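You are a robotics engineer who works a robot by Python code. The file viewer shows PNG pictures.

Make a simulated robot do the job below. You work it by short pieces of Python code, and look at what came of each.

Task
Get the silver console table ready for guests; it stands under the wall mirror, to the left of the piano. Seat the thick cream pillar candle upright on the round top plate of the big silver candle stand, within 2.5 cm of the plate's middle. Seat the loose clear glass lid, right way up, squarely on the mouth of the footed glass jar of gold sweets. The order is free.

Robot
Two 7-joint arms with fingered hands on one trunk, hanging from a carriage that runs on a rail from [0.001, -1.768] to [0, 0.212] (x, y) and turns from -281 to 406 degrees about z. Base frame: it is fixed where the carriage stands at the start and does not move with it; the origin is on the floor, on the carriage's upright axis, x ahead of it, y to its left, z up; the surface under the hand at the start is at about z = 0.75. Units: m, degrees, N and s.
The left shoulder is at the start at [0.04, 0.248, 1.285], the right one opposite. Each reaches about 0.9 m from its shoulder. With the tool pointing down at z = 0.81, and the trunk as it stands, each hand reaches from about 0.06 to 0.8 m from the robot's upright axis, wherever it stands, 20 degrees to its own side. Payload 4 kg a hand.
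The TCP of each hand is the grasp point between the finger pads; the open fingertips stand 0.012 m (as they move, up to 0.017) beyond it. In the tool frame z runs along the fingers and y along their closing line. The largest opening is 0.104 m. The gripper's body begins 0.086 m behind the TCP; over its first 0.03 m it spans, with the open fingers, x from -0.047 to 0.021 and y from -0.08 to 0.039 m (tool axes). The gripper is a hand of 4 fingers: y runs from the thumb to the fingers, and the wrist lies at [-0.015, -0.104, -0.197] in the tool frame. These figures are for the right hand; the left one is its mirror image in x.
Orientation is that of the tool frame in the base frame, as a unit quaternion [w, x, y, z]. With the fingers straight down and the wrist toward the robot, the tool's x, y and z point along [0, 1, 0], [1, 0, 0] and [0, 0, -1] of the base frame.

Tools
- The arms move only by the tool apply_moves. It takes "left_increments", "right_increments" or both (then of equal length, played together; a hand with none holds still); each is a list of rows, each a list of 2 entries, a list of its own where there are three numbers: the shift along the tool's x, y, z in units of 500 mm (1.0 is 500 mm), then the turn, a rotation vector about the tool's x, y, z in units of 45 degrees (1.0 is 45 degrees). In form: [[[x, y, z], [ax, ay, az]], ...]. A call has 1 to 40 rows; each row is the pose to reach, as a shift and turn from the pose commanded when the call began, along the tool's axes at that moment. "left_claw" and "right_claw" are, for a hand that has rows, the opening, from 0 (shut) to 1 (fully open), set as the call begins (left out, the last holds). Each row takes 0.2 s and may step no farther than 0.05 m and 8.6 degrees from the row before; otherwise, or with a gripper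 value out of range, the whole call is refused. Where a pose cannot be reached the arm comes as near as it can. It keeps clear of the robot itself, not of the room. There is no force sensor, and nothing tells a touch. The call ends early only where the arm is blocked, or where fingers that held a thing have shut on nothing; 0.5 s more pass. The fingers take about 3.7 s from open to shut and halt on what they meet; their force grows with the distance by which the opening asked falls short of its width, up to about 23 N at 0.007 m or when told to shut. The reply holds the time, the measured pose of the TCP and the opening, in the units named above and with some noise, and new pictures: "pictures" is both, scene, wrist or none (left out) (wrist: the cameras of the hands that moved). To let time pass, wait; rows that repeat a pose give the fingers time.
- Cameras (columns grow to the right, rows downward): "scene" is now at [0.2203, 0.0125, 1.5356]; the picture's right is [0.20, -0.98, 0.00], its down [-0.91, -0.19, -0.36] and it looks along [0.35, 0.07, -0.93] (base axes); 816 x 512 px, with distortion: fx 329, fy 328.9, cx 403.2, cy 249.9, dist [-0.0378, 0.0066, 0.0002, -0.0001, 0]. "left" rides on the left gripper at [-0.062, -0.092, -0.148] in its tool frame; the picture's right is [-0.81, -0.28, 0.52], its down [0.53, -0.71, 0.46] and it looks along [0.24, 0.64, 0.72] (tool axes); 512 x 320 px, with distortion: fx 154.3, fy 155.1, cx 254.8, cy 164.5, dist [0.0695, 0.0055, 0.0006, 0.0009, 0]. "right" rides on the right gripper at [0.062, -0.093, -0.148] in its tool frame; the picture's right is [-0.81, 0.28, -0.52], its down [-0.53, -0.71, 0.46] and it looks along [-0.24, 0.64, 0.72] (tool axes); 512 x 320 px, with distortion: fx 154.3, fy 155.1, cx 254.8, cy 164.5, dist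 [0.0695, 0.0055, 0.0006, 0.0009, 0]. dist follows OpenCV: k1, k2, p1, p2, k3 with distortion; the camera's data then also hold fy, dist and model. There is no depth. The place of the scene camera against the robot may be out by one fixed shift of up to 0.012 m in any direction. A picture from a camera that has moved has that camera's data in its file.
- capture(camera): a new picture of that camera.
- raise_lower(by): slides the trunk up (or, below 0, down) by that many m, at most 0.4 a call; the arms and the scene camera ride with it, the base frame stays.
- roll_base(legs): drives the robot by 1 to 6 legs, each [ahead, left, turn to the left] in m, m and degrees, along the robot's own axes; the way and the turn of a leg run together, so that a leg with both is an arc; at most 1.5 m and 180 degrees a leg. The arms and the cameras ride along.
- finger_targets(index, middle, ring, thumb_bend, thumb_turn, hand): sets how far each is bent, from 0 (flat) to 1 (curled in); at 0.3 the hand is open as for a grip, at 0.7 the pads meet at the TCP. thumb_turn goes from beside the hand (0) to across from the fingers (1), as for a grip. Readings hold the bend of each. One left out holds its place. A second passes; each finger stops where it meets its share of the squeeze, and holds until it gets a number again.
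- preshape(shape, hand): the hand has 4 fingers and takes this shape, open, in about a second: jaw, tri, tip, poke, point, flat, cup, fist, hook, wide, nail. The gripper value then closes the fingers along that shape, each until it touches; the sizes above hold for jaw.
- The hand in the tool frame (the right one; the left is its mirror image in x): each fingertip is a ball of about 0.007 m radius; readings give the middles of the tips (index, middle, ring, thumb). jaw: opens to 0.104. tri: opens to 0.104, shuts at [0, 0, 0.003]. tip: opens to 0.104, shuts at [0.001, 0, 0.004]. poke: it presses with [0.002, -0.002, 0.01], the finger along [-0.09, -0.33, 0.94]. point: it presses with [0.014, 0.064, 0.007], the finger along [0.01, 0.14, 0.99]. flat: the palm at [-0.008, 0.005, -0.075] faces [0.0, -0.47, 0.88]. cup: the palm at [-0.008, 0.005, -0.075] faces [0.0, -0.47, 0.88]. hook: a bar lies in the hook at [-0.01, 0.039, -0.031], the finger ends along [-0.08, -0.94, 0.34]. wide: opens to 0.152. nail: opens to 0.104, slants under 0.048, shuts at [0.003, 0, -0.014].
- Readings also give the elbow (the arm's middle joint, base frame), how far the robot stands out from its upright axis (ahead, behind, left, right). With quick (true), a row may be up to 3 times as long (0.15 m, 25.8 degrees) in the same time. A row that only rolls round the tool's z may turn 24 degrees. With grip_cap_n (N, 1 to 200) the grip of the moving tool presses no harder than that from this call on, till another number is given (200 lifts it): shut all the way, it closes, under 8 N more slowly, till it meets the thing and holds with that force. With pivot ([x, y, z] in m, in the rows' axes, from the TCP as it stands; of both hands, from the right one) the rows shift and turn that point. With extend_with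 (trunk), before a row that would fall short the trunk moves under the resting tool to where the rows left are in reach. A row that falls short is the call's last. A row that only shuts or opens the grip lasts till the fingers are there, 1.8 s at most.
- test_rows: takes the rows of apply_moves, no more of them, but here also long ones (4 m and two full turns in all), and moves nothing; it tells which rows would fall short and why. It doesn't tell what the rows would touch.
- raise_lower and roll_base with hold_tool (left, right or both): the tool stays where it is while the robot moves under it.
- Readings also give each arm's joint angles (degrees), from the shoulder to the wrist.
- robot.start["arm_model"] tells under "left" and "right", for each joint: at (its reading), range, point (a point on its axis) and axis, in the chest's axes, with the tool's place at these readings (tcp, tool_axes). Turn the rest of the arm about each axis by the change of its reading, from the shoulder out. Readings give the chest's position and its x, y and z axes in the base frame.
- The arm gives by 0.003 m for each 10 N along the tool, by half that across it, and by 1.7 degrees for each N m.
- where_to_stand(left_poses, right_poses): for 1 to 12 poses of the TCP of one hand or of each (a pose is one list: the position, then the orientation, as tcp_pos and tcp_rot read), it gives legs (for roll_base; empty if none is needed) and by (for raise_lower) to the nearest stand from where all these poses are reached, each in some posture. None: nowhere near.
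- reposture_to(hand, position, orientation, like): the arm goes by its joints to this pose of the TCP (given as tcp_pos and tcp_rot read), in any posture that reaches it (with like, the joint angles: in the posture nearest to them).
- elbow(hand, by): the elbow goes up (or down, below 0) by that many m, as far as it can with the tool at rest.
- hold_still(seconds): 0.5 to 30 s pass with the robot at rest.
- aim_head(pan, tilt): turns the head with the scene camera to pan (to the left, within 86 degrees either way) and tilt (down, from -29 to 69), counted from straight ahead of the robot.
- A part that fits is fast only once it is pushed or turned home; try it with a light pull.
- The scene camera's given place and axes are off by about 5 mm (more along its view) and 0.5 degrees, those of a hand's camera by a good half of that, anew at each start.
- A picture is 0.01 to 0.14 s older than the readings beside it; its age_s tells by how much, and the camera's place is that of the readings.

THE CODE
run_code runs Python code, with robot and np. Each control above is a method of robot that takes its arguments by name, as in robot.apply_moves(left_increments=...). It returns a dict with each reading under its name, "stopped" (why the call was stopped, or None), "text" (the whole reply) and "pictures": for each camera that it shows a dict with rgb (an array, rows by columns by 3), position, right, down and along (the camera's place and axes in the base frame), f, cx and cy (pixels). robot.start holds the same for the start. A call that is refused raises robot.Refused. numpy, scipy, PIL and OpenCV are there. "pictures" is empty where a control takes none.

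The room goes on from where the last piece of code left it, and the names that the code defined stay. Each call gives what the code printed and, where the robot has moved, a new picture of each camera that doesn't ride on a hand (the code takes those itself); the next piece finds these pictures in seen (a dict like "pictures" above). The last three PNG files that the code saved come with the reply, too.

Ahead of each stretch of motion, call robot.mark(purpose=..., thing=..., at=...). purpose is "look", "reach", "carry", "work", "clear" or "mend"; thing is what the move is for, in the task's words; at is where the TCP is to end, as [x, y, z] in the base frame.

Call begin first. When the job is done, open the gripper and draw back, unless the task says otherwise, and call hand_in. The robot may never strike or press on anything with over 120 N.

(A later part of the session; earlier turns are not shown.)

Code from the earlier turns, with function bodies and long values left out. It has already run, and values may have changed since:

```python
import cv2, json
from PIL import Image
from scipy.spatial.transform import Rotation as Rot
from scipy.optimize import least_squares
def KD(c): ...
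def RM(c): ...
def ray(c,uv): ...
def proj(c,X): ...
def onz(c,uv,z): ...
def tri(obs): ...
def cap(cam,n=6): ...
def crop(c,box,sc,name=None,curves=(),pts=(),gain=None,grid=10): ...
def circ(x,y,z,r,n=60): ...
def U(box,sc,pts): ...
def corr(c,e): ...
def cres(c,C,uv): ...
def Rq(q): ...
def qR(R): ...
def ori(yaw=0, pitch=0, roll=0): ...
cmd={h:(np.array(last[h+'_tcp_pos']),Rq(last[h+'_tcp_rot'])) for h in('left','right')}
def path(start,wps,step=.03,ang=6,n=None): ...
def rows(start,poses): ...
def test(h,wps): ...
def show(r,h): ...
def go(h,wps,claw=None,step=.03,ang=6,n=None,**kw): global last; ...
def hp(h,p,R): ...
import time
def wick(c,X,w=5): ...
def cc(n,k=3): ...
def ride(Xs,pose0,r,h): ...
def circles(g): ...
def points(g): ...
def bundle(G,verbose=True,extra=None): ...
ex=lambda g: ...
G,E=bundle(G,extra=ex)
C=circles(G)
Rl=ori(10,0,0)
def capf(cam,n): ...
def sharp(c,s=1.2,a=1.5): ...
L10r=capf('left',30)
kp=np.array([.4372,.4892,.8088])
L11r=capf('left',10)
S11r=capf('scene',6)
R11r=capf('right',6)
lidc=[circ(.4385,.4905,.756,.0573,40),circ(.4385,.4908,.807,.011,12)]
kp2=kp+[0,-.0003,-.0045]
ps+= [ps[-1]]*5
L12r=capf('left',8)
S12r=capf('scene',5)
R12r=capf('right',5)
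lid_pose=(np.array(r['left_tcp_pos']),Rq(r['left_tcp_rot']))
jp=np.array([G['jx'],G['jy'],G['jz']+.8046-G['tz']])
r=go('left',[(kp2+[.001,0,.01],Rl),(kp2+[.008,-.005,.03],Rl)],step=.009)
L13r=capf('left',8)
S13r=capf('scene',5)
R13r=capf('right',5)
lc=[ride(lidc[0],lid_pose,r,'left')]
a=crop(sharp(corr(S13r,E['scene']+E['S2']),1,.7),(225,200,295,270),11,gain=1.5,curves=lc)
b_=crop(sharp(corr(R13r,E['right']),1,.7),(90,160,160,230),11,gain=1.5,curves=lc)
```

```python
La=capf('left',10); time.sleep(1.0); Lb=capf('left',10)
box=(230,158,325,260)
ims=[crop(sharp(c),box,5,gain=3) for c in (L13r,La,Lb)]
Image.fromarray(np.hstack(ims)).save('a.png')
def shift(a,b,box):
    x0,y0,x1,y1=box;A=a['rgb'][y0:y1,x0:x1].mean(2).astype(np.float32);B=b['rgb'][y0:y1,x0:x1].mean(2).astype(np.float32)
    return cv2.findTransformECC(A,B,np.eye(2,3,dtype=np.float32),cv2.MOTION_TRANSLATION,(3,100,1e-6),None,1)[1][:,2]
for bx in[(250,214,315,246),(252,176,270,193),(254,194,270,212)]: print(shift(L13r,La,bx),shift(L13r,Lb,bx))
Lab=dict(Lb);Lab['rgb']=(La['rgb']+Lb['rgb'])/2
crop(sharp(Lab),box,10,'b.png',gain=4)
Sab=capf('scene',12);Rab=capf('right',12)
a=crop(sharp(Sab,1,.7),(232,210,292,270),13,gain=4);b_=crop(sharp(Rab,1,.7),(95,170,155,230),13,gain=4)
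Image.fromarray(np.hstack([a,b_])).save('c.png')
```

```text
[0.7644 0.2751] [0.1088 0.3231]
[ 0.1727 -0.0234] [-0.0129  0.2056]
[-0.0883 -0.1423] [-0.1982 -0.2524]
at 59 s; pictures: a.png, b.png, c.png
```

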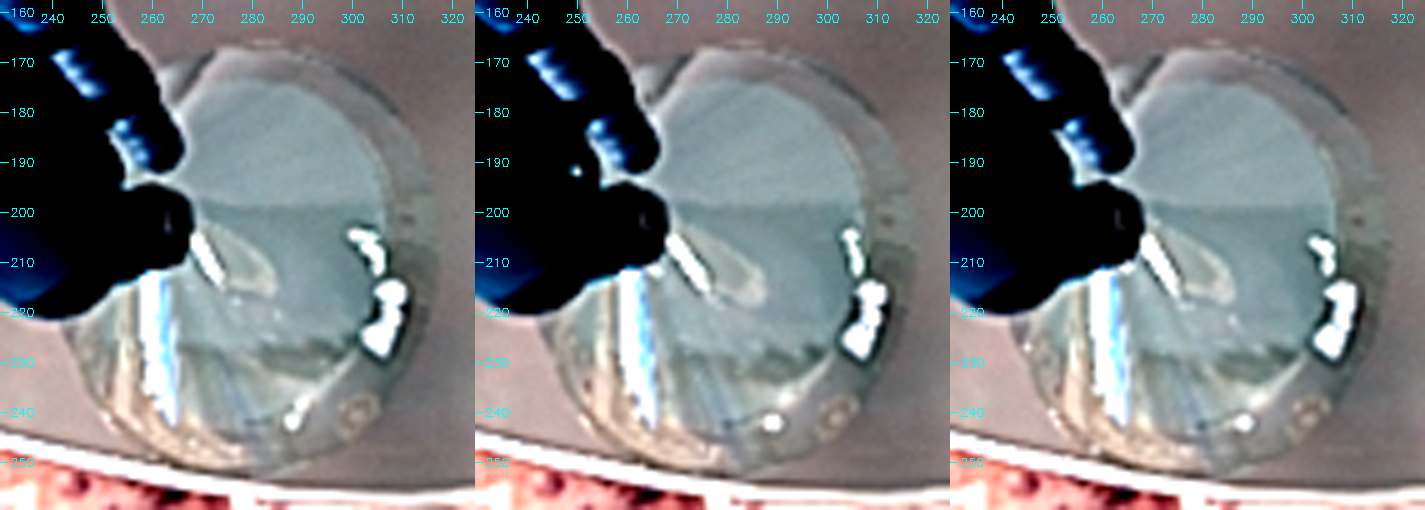

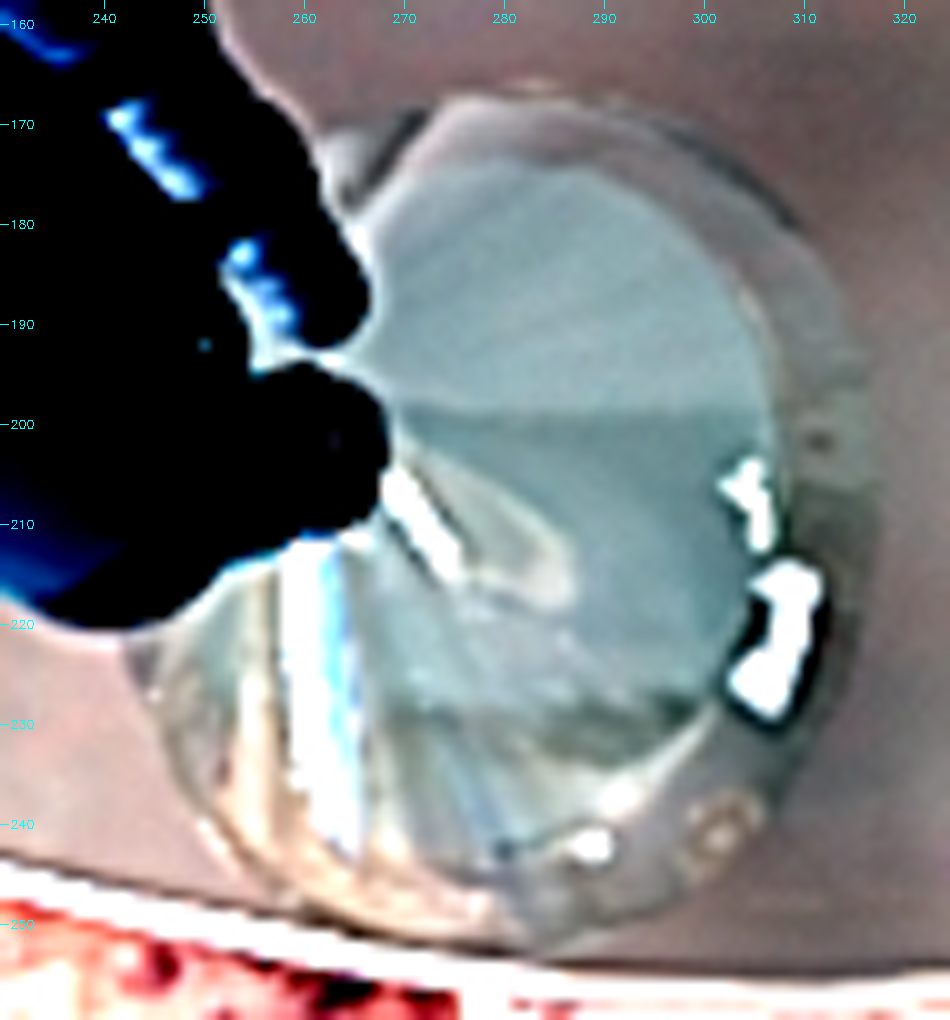

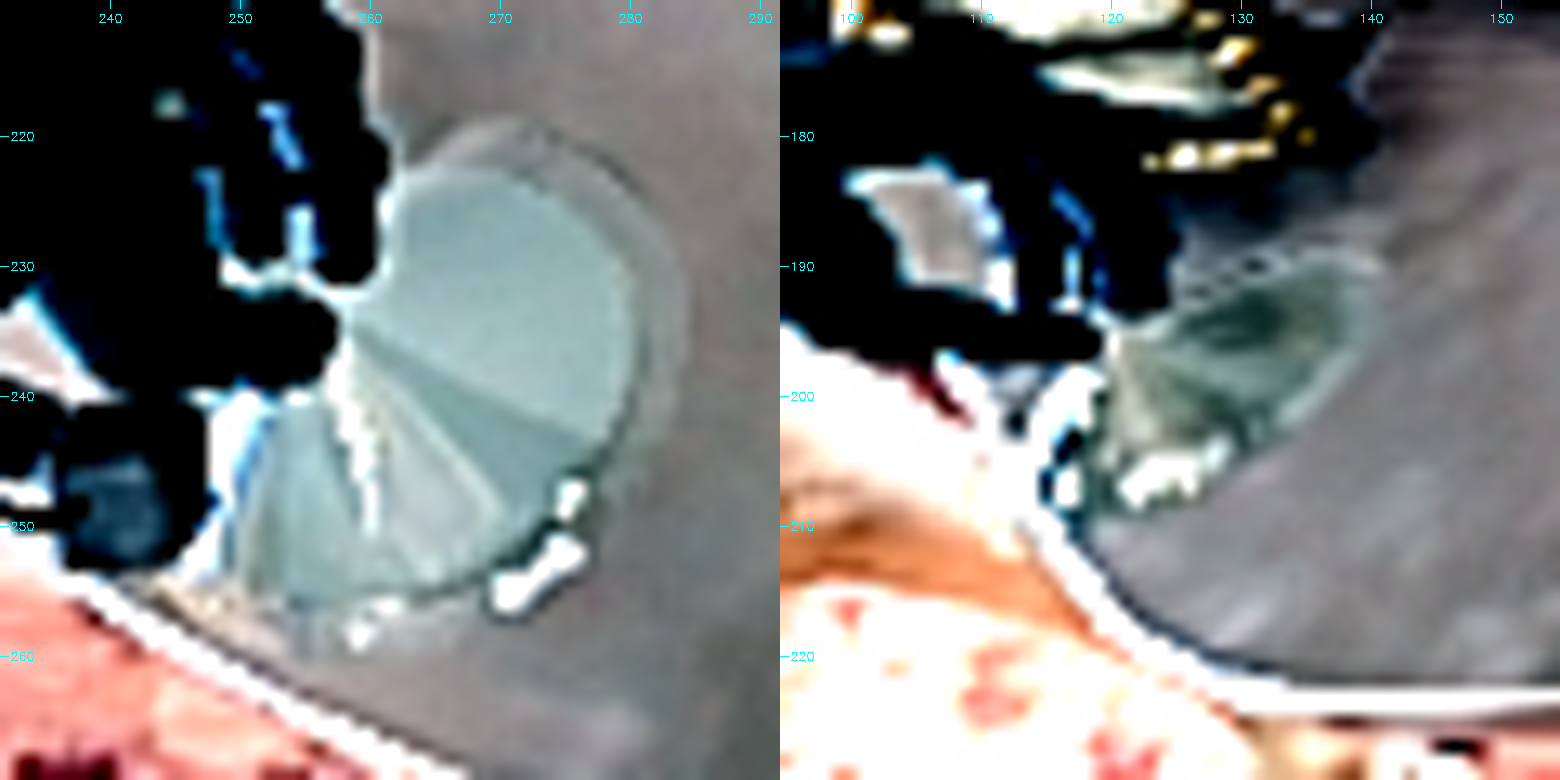

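```python
def ring(p,r_=.0573,n=60): return Rot.from_rotvec([p[3],p[4],0]).apply(circ(0,0,0,r_,n))+p[:3]
def tres(c,p,uv,r_=.0573):
    R=Rot.from_rotvec([p[3],p[4],0]).inv(); c2=dict(c); c2['position']=R.apply(c['position']-p[:3])
    for k in('right','down','along'): c2[k]=R.apply(c[k])
    return cres(c2,np.array([0,0,0,r_]),uv)
def fitlid(obs,p0):
    o=least_squares(lambda p:np.concatenate([w*tres(c,p,uv) for c,uv,w in obs]),p0,x_scale=[.01]*3+[.1]*2)
    print('lid',o.x[:3],'tilt',np.degrees(o.x[3:]),'rms',np.sqrt(np.mean(o.fun**2)),'sd',np.sqrt(np.diag(np.linalg.inv(o.jac.T@o.jac)))*.5);return o.x
oL=U((230,158),10,[(345,135),(440,97),(540,85),(640,103),(730,155),(810,240),(862,360),(880,490),(860,620),(820,730),(760,835),(670,910),(560,950),(450,948),(300,900),(200,820),(150,720),(128,660)])
oS=U((232,210),13,[(440,120),(520,118),(590,150),(650,210),(688,300),(680,400),(640,500),(580,580),(480,635),(370,660),(270,650),(180,610)])
cl=corr(Lab,E['left']);cs_=corr(Sab,E['scene']+E['S2'])
p0=np.r_[.446,.484,.787,0,0]
fitlid([(cl,oL,1)],p0)
pl=fitlid([(cl,oL,1),(cs_,oS,.7)],p0)
print(cmd['left'][0])
```

```text
lid [0.4422 0.4796 0.791 ] tilt [-3.5666 -0.9617] rms 0.4496338305193602 sd [0.0003 0.0004 0.0009 0.016  0.0158]
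lid [0.4423 0.4794 0.7913] tilt [-3.5834 -0.5154] rms 0.49056944174873807 sd [0.0003 0.0003 0.0008 0.0137 0.0141]
[0.4452 0.4839 0.8343]
at 59 s; pictures: none, as the robot has not moved
```

```python
Rfix=Rot.from_rotvec([pl[3],pl[4],0]).inv(); Rj=Rfix*Rl
off=Rfix.apply(pl[:3]-cmd['left'][0])
jp=np.array([G['jx'],G['jy'],G['jz']+.0075])-off
wps=[((.475,.44,.895),Rl),((.505,.33,.965),Rj),((.525,.21,.972),Rj),(jp+[0,0,.023],Rj)]
robot.mark(purpose='carry',thing='clear glass lid',at=jp.tolist())
r=go('left',wps,step=.022)
L14r=capf('left',8);S14r=capf('scene',6);R14r=capf('right',6)
pl2=np.r_[cmd['left'][0]+off,0,0]
cl,cs_,cr_=corr(L14r,E['left']),corr(S14r,E['scene']+E['S2']),corr(R14r,E['right'])
cvs=[circ(*C['rim'],40)]
crop(sharp(cl),(230,155,335,270),9,'a.png',gain=1.6,curves=cvs)
crop(sharp(cs_,1,.7),(370,175,450,255),12,'b.png',gain=1.6,curves=cvs)
crop(sharp(cr_,1,.7),(160,150,230,220),13,'c.png',gain=1.6,curves=cvs)
```

```text
t 63.5 stopped None
  tcp_pos [0.5344, 0.1315, 0.9603]
  tcp_rot [-0.024, 0.643, 0.765, 0.019]
  opening 0.0097
  bend [0.7, 0.68, 0.7, 0.66, 1.0]
  fingertips [[-0.0057, 0.0064, 0.003], [0.0121, 0.0114, 0.0028], [0.0268, 0.005, 0.0008], [-0.0002, -0.0099, 0.0021]]
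  joint angles [30.2, 12.4, -43.3, 106.1, -1.5, -99.2, 49.9]
  elbow [0.2198, 0.3631, 1.0188]
  chest [-0.0008, 0.0655, 1.2856] cmd err [ 0.0005 -0.0005  0.0021] [-0.1469  0.195  -0.0889]
at 65 s; pictures: scene, a.png, b.png, c.png
```

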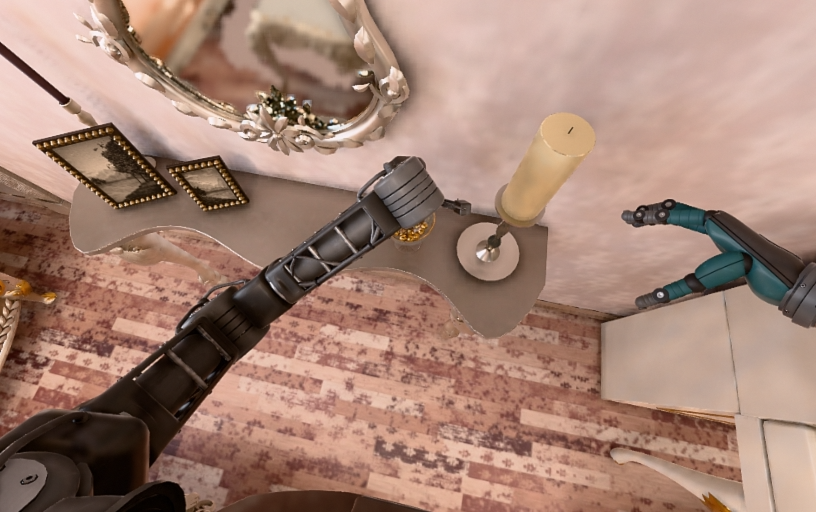

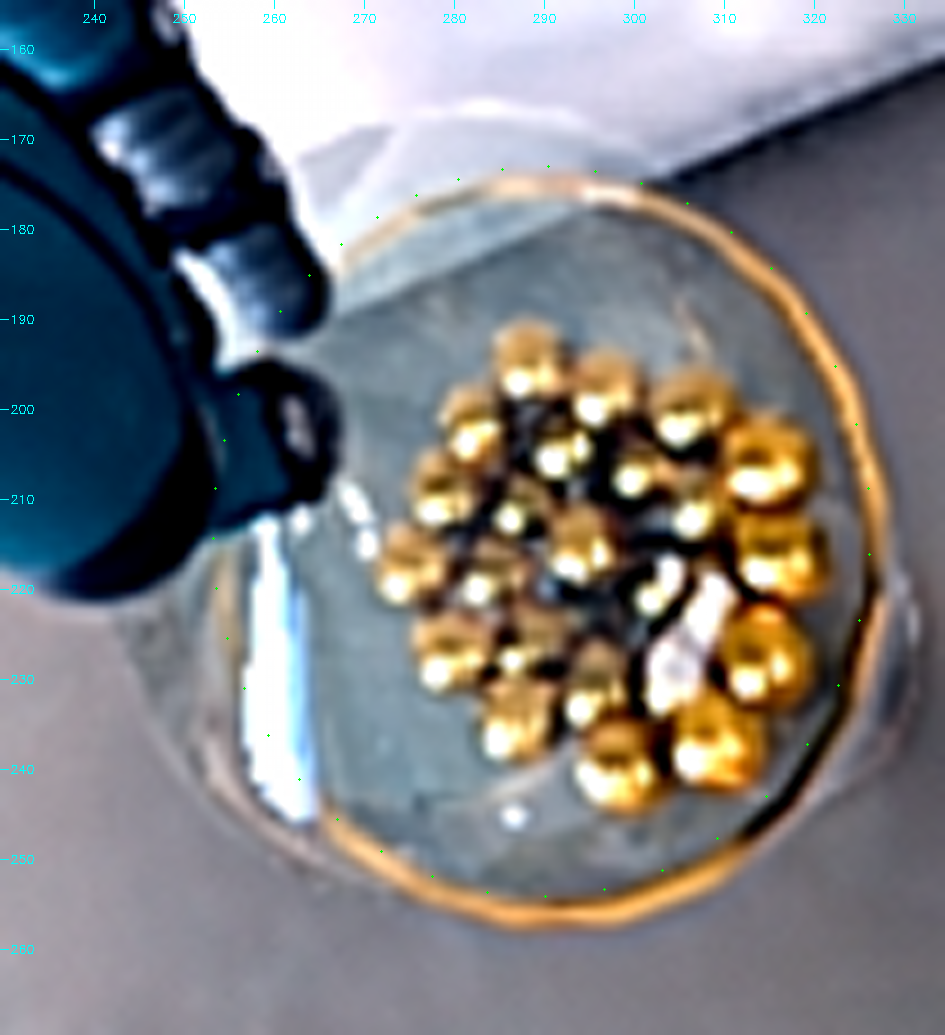

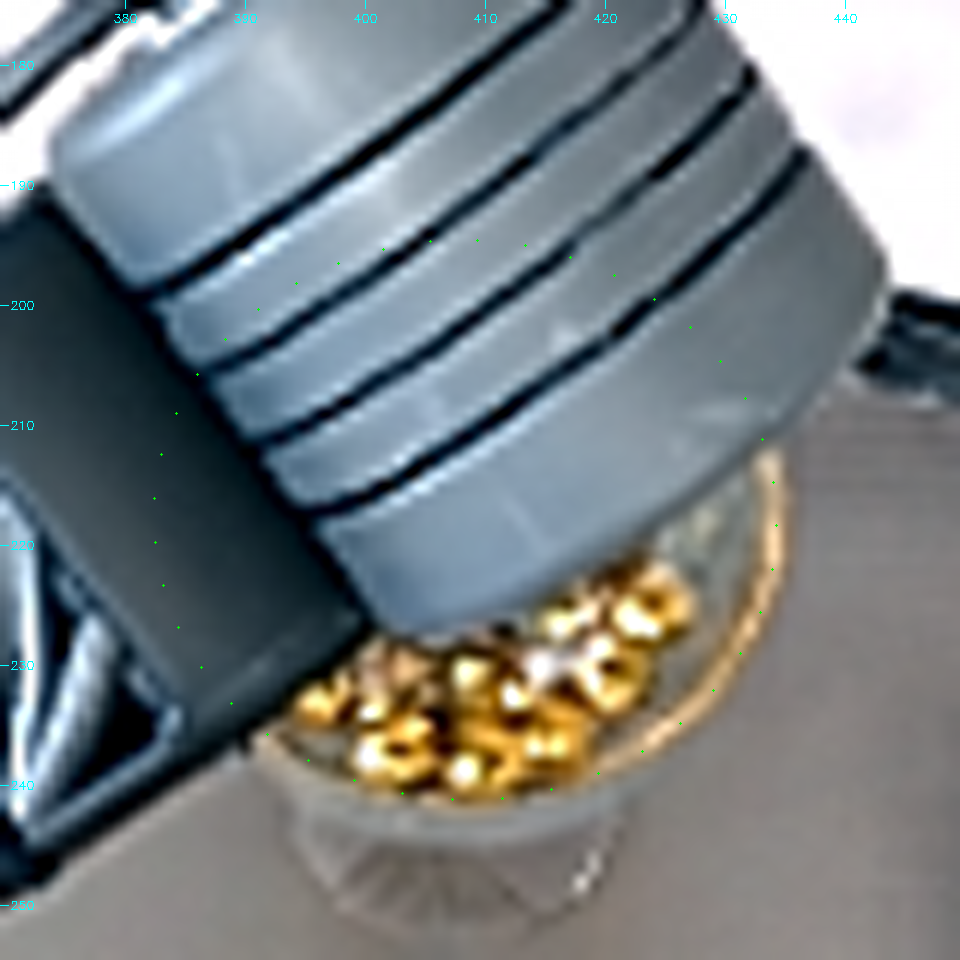

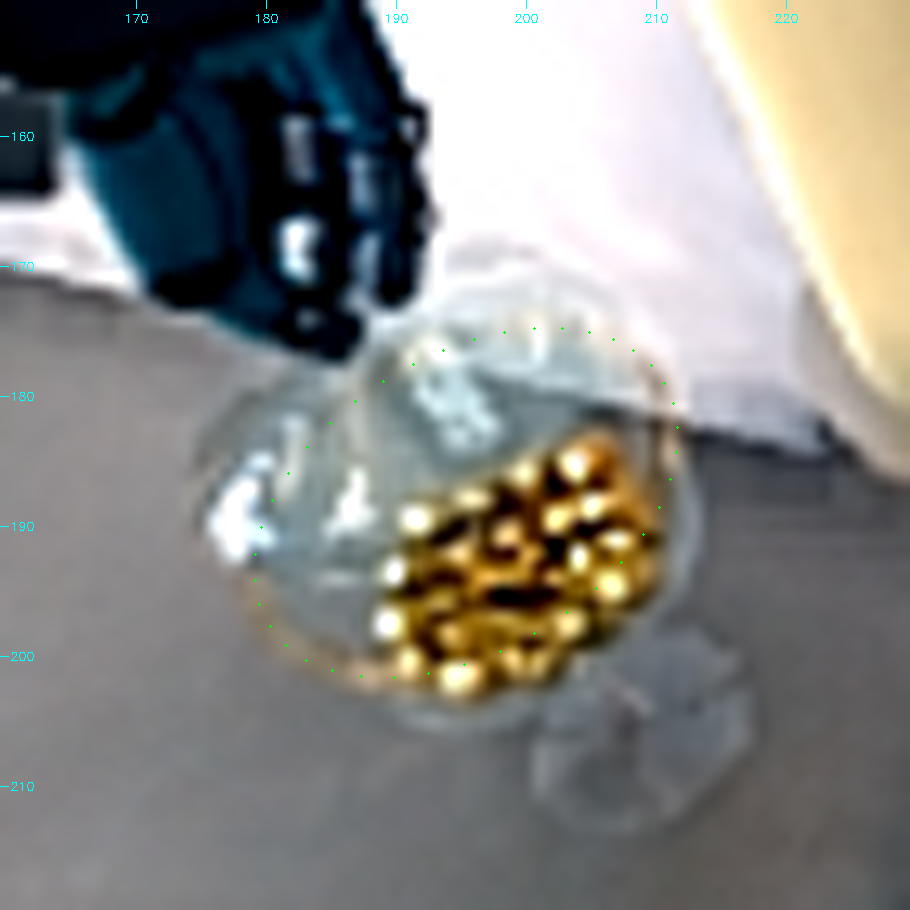

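```python
b=(230,155);sc=9
rimL=U(b,sc,[(345,262),(420,212),(520,186),(610,193),(700,225),(780,293),(840,390),(874,500),(875,600),(848,715),(795,805),(720,872),(630,908),(540,916),(440,893),(340,835),(228,640),(224,570)])
o=least_squares(lambda p:cres(cl,np.r_[p,G['jr']],rimL),[.53,.13,.885]);print('rim free z',o.x,np.sqrt(np.mean(o.fun**2)));jz_=o.x
o=least_squares(lambda p:cres(cl,np.r_[p[:2],G['jz'],p[2]],rimL),[.53,.13,.057]);print('rim fixed z',o.x)
lidL=U(b,sc,[(300,160),(360,128),(430,112),(510,108),(590,125),(650,160),(125,650),(160,735),(215,810),(280,860),(350,888)])
# rigid prediction from the earlier hand picture
cl0=corr(Lab,E['left']);Rr=Rot.from_matrix(RM(cl).T@RM(cl0))
cen=cl['position']+Rr.apply(pl[:3]-cl0['position']);nrm=(Rr*Rot.from_rotvec([pl[3],pl[4],0])).apply([0,0,1])
pp_=np.r_[cen,-nrm[1],nrm[0]];print('pred',cen,np.degrees(pp_[3:]),tres(cl,pp_,lidL))
lidR=U((160,150),13,[(195,470),(215,410),(275,368),(440,278),(510,250),(570,262),(610,305),(205,540)])
print(tres(cr_,pp_,lidR))
crop(sharp(cl),(230,155,335,270),9,'a.png',gain=2.5,curves=[ring(pp_,n=50)])
crop(sharp(cr_,1,.7),(160,150,230,220),13,'c.png',gain=1.6,curves=[ring(pp_,n=40)])
```

```text
rim free z [0.5279 0.1307 0.8817] 0.2807400787998027
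rim fixed z [0.527  0.1297 0.0566]
pred [0.5311 0.1321 0.914 ] [0.1236 0.0179] [ 0.7265  0.5593  0.7967  0.3907 -0.1654 -0.1229 -0.0713 -0.4544 -0.933
 -1.1504 -1.1406]
[-0.2222 -0.7273  0.7853  0.9263 -0.5998 -0.5439  0.3904  0.4657]
at 65 s; pictures: a.png, c.png
```

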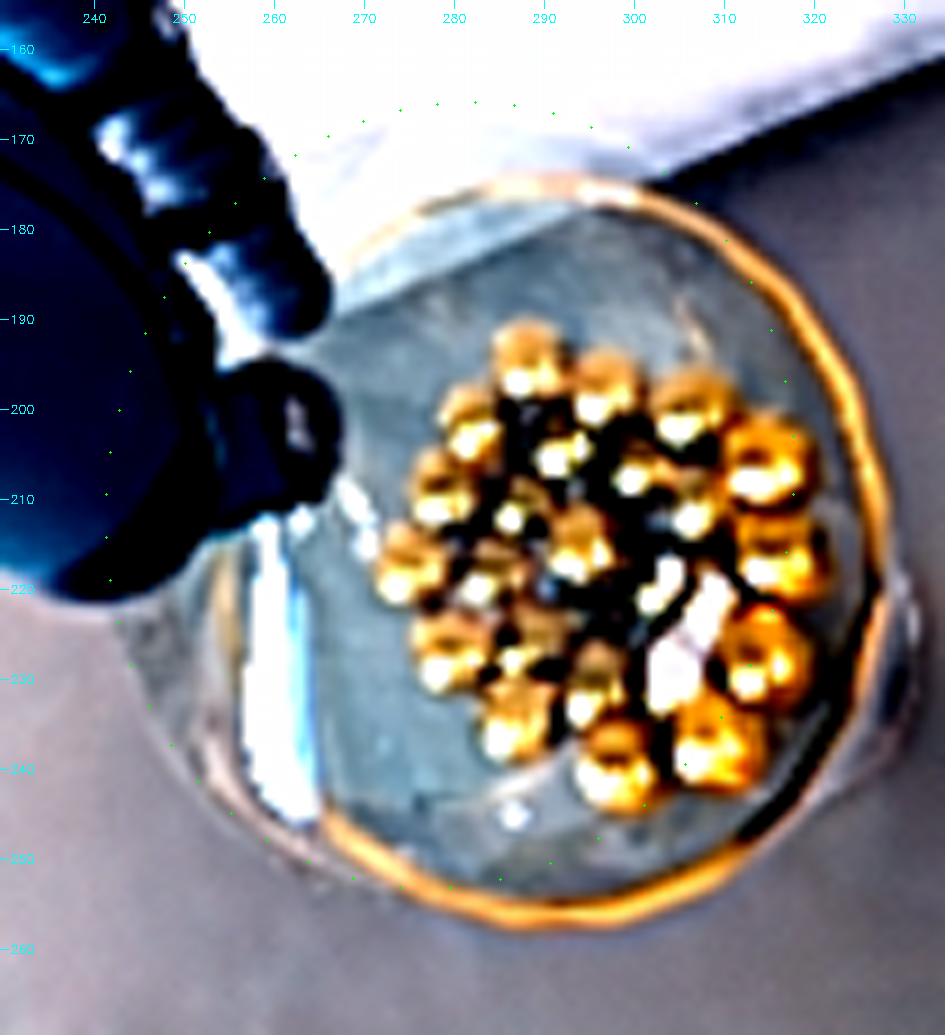

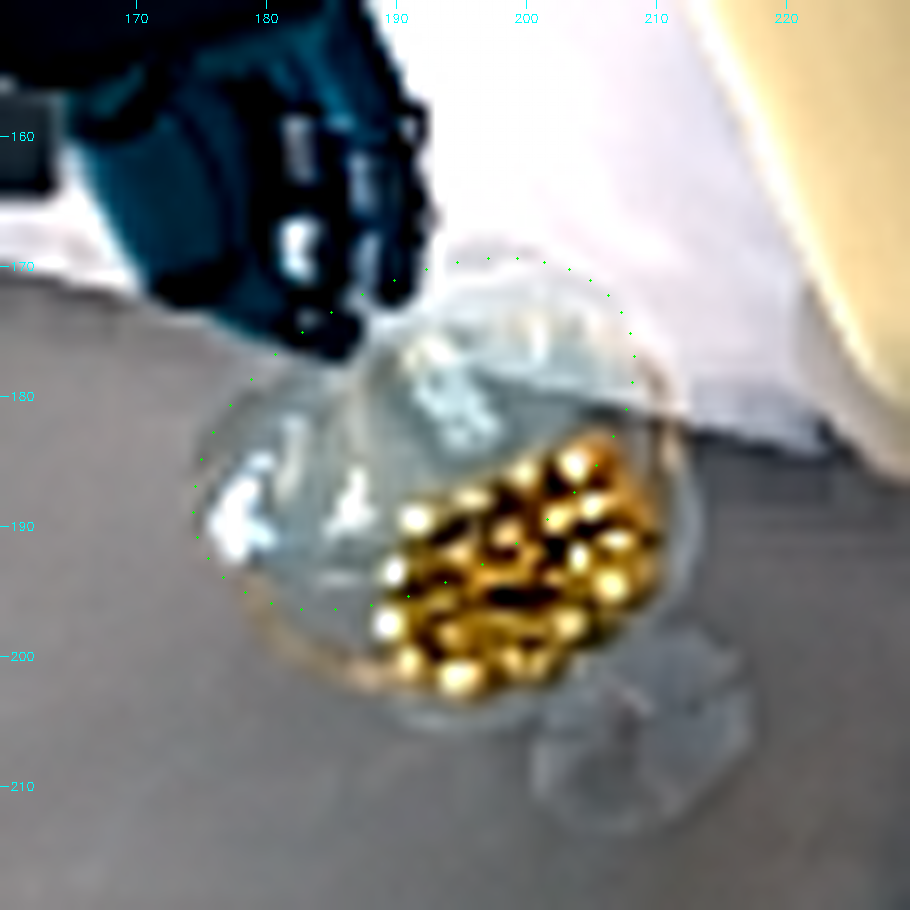

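```python
q0=cmd['left'][0].copy(); q1=q0+[-.0026,-.0022,-.021]
robot.mark(purpose='carry',thing='clear glass lid',at=(q1+[0,0,-.005]).tolist())
r=go('left',[(q0+[-.0024,-.002,-.011],Rj),(q1,Rj)],n=5)
L15r=capf('left',8);R15r=capf('right',6)
cl5,cr5=corr(L15r,E['left']),corr(R15r,E['right'])
def carried(c):
    Rr=Rot.from_matrix(RM(c).T@RM(cl0)); cen=c['position']+Rr.apply(pl[:3]-cl0['position']);nrm=(Rr*Rot.from_rotvec([pl[3],pl[4],0])).apply([0,0,1]); return np.r_[cen,-nrm[1],nrm[0]]
pp5=carried(cl5);print(pp5)
crop(sharp(cl5),(230,155,335,270),9,'a.png',curves=[ring(pp5,n=40)])
crop(sharp(cr5,1,.7),(160,150,230,220),13,'c.png',gain=1.3)
print(shift(L14r,L15r,(255,214,268,244)))
```

```text
t 65.9 stopped None
  tcp_pos [0.5315, 0.1295, 0.9383]
  tcp_rot [-0.025, 0.643, 0.765, 0.019]
  opening 0.0068
  bend [0.7, 0.68, 0.7, 0.67, 1.0]
  fingertips [[-0.0057, 0.0064, 0.003], [0.0121, 0.0114, 0.0028], [0.0268, 0.005, 0.0008], [-0.0001, -0.0096, 0.003]]
  joint angles [28.3, 12.6, -44.1, 104.9, -2.6, -96.7, 50.9]
  elbow [0.2123, 0.3641, 1.0108]
  chest [-0.0007, 0.0655, 1.2856] cmd err [ 0.0002 -0.0003  0.0011] [-0.0733  0.2827 -0.0865]
[0.5286 0.129  0.8932 0.0009 0.0004]
[-0.4101 -1.5726]
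at 67 s; pictures: scene, a.png, c.png
```

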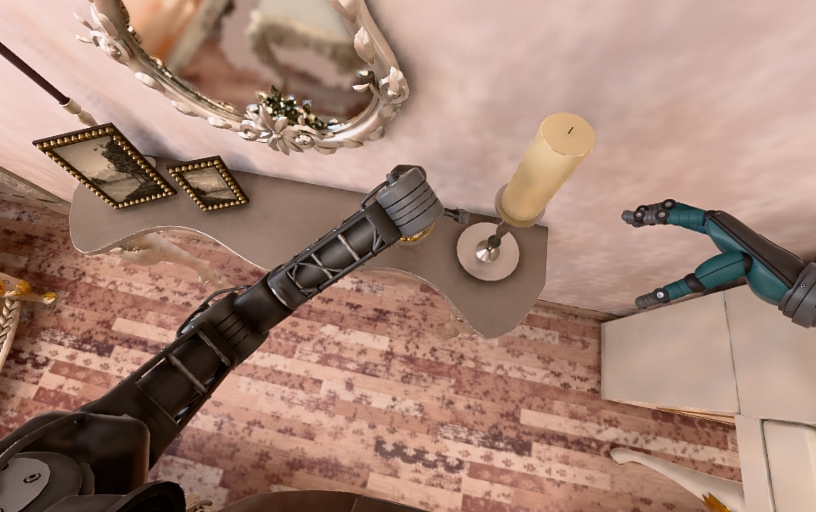

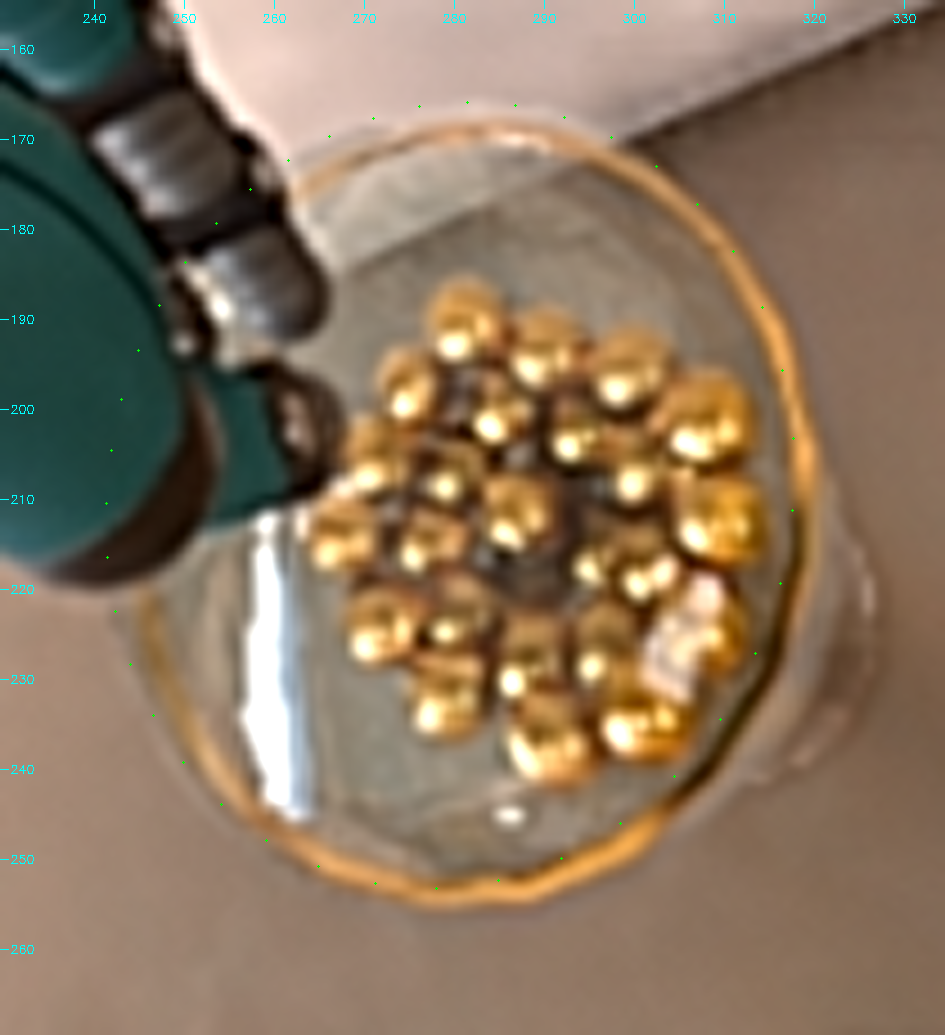

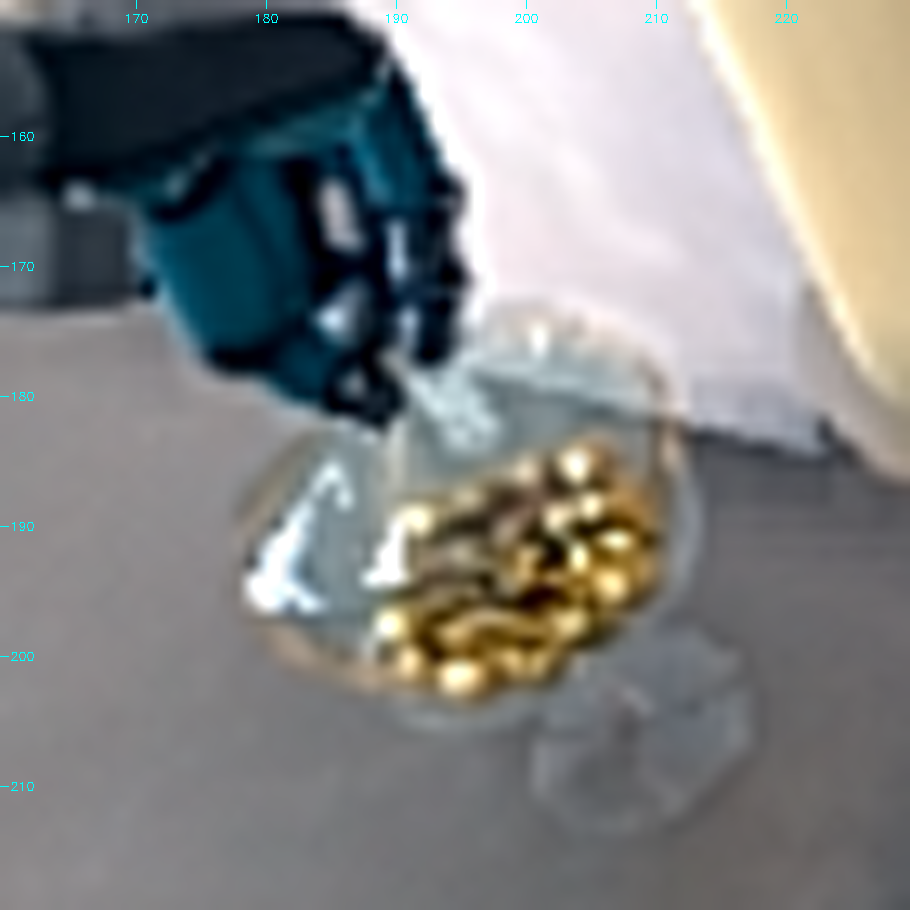

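```python
q2=q1+[0,.0003,-.0045]
r=go('left',[(q2,Rj)],n=3)
L16r=capf('left',8);R16r=capf('right',6)
cl6,cr6=corr(L16r,E['left']),corr(R16r,E['right'])
pp6=carried(cl6);print(pp6)
Image.fromarray(np.hstack([crop(sharp(c),(232,158,328,262),8) for c in(cl5,cl6)])).save('a.png')
Image.fromarray(np.hstack([crop(sharp(c,1,.7),(165,160,225,220),12,gain=1.3) for c in(cr5,cr6)])).save('c.png')
def blob(c,x,y,w=4):
    g=c['rgb'][y-w:y+w+1,x-w:x+w+1,2].astype(float);d=np.clip(g-(g.max()+np.median(g))/2,0,None);yy,xx=np.mgrid[y-w:y+w+1,x-w:x+w+1];return np.array([(d*xx).sum(),(d*yy).sum()])/d.sum()
print([blob(c,286,245) for c in(L14r,L15r,L16r)])
print('jar shift in right view',shift(R14r,R16r,(198,196,220,216)))
```

```text
t 69.6 stopped None
  tcp_pos [0.5317, 0.1302, 0.9351]
  tcp_rot [-0.025, 0.643, 0.765, 0.019]
  opening 0.0067
  bend [0.7, 0.68, 0.7, 0.67, 1.0]
  fingertips [[-0.0057, 0.0064, 0.003], [0.0121, 0.0114, 0.0028], [0.0268, 0.005, 0.0008], [-0.0001, -0.0096, 0.003]]
  joint angles [28.0, 12.7, -44.3, 104.6, -2.8, -96.1, 51.1]
  elbow [0.213, 0.3625, 1.0134]
  chest [-0.0007, 0.0655, 1.2857] cmd err [0.0004 0.0001 0.0024] [-0.0733  0.2827 -0.0865]
[0.528  0.1291 0.89   0.003  0.0007]
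[array([286.601 , 245.0614]), array([286.176, 245.   ]), array([286.1572, 245.    ])]
jar shift in right view [ 0.1193 -0.0322]
at 70 s; pictures: scene, a.png, c.png
```

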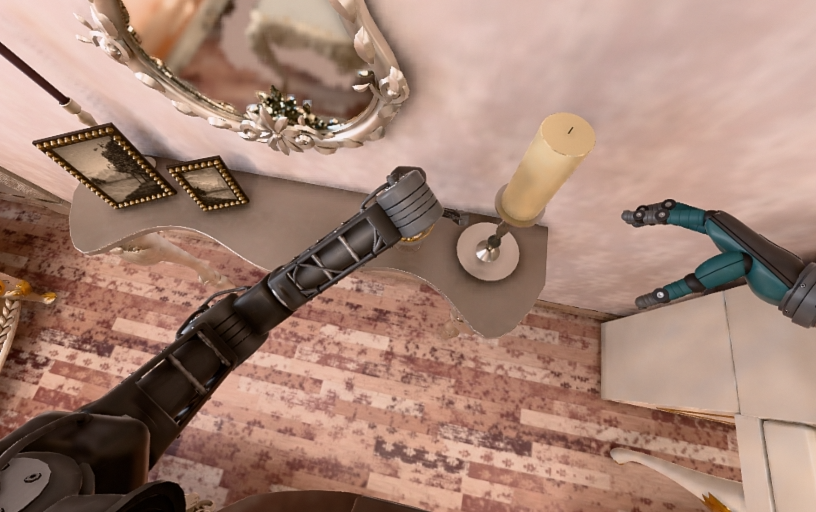

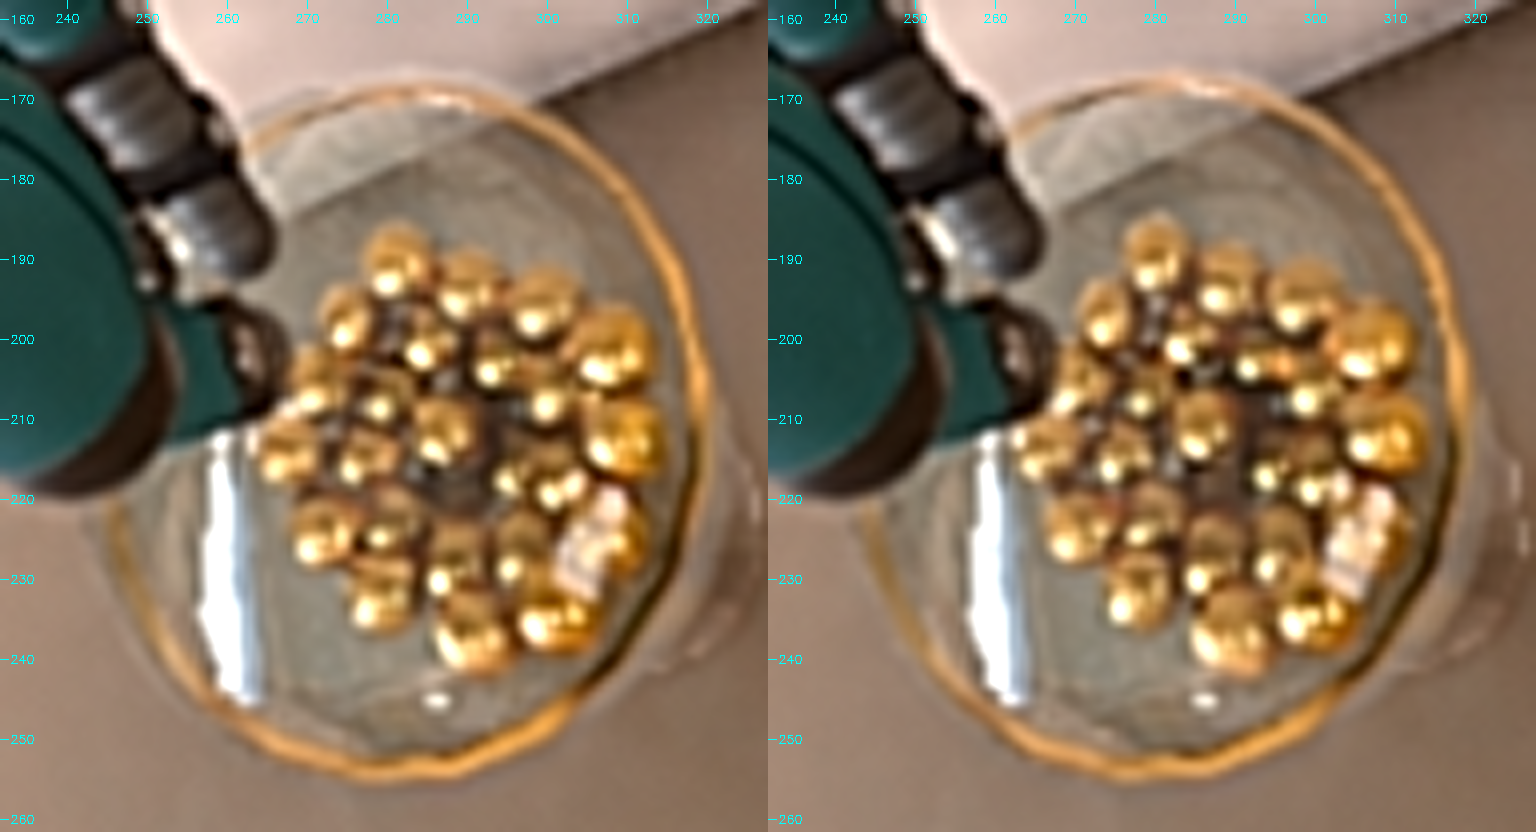

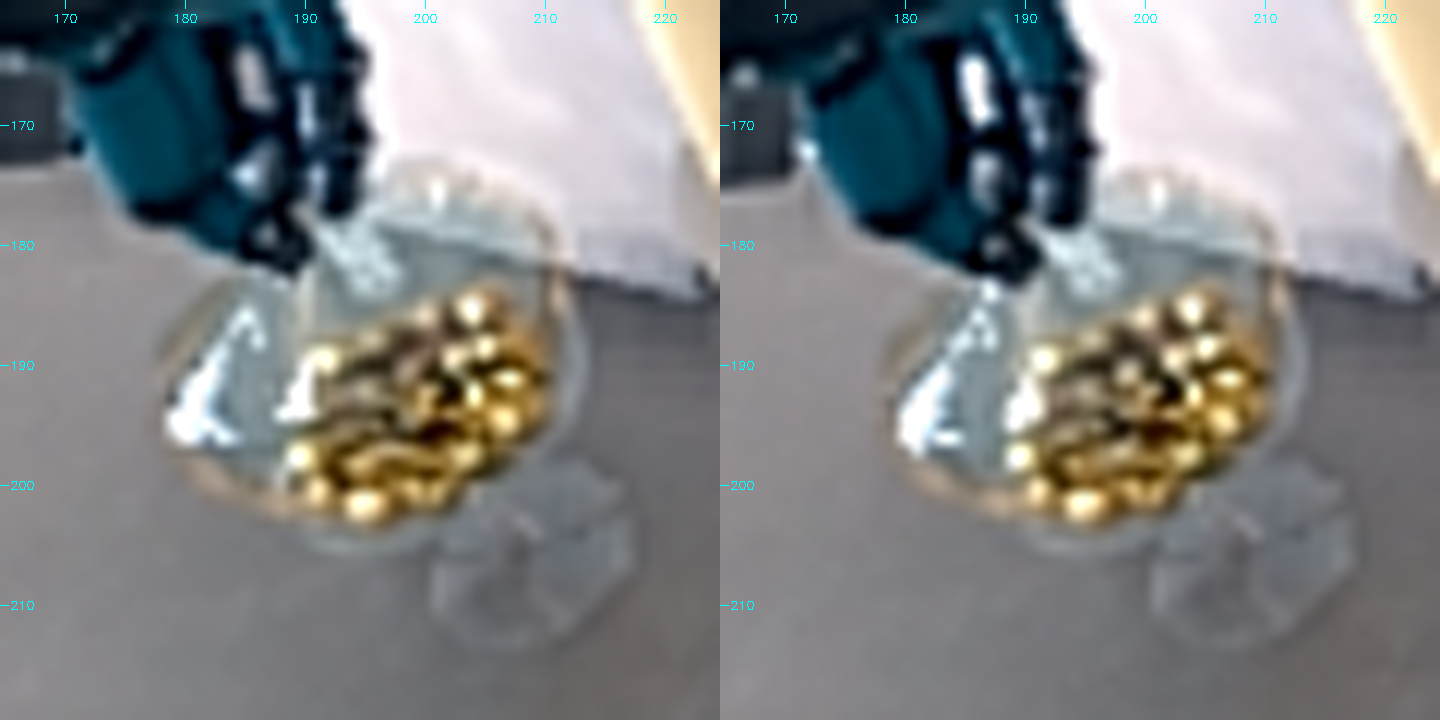

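```python
q3=q2+[0,0,-.0035]
robot.mark(purpose='carry',thing='clear glass lid',at=q3.tolist())
r=go('left',[(q3,Rj)],n=3)
L17r=capf('left',8);R17r=capf('right',6)
cl7,cr7=corr(L17r,E['left']),corr(R17r,E['right'])
pp7=carried(cl7);print(pp7)
Image.fromarray(np.hstack([crop(sharp(c),(232,158,328,262),8) for c in(cl6,cl7)])).save('a.png')
Image.fromarray(np.hstack([crop(sharp(c,1,.7),(165,160,225,220),12,gain=1.3) for c in(cr6,cr7)])).save('c.png')
print([blob(c,286,245) for c in(L15r,L16r,L17r)])
print('jar shift in right view',shift(R14r,R17r,(198,196,220,216)),'sweets in left',shift(L15r,L16r,(272,185,315,215)),shift(L16r,L17r,(272,185,315,215)))
```

```text
t 71.3 stopped None
  tcp_pos [0.5326, 0.1296, 0.9316]
  tcp_rot [-0.023, 0.644, 0.764, 0.022]
  opening 0.0064
  bend [0.7, 0.68, 0.71, 0.67, 1.0]
  fingertips [[-0.0057, 0.0064, 0.003], [0.0125, 0.0116, 0.0037], [0.0265, 0.0037, 0.0008], [0.0005, -0.0109, 0.0025]]
  joint angles [27.9, 12.7, -44.5, 104.4, -3.2, -95.7, 51.3]
  elbow [0.2091, 0.3642, 1.0103]
  chest [-0.0006, 0.0654, 1.2857] cmd err [ 0.0013 -0.0005  0.0024] [ 0.0424 -0.1086 -0.2608]
[ 0.5282  0.1307  0.888   0.0055 -0.0047]
[array([286.176, 245.   ]), array([286.1572, 245.    ]), array([284.5202, 244.9274])]
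jar shift in right view [-0.1211  0.0877] sweets in left [-1.058  -0.6224] [-0.6274  0.1917]
at 72 s; pictures: scene, a.png, c.png
```

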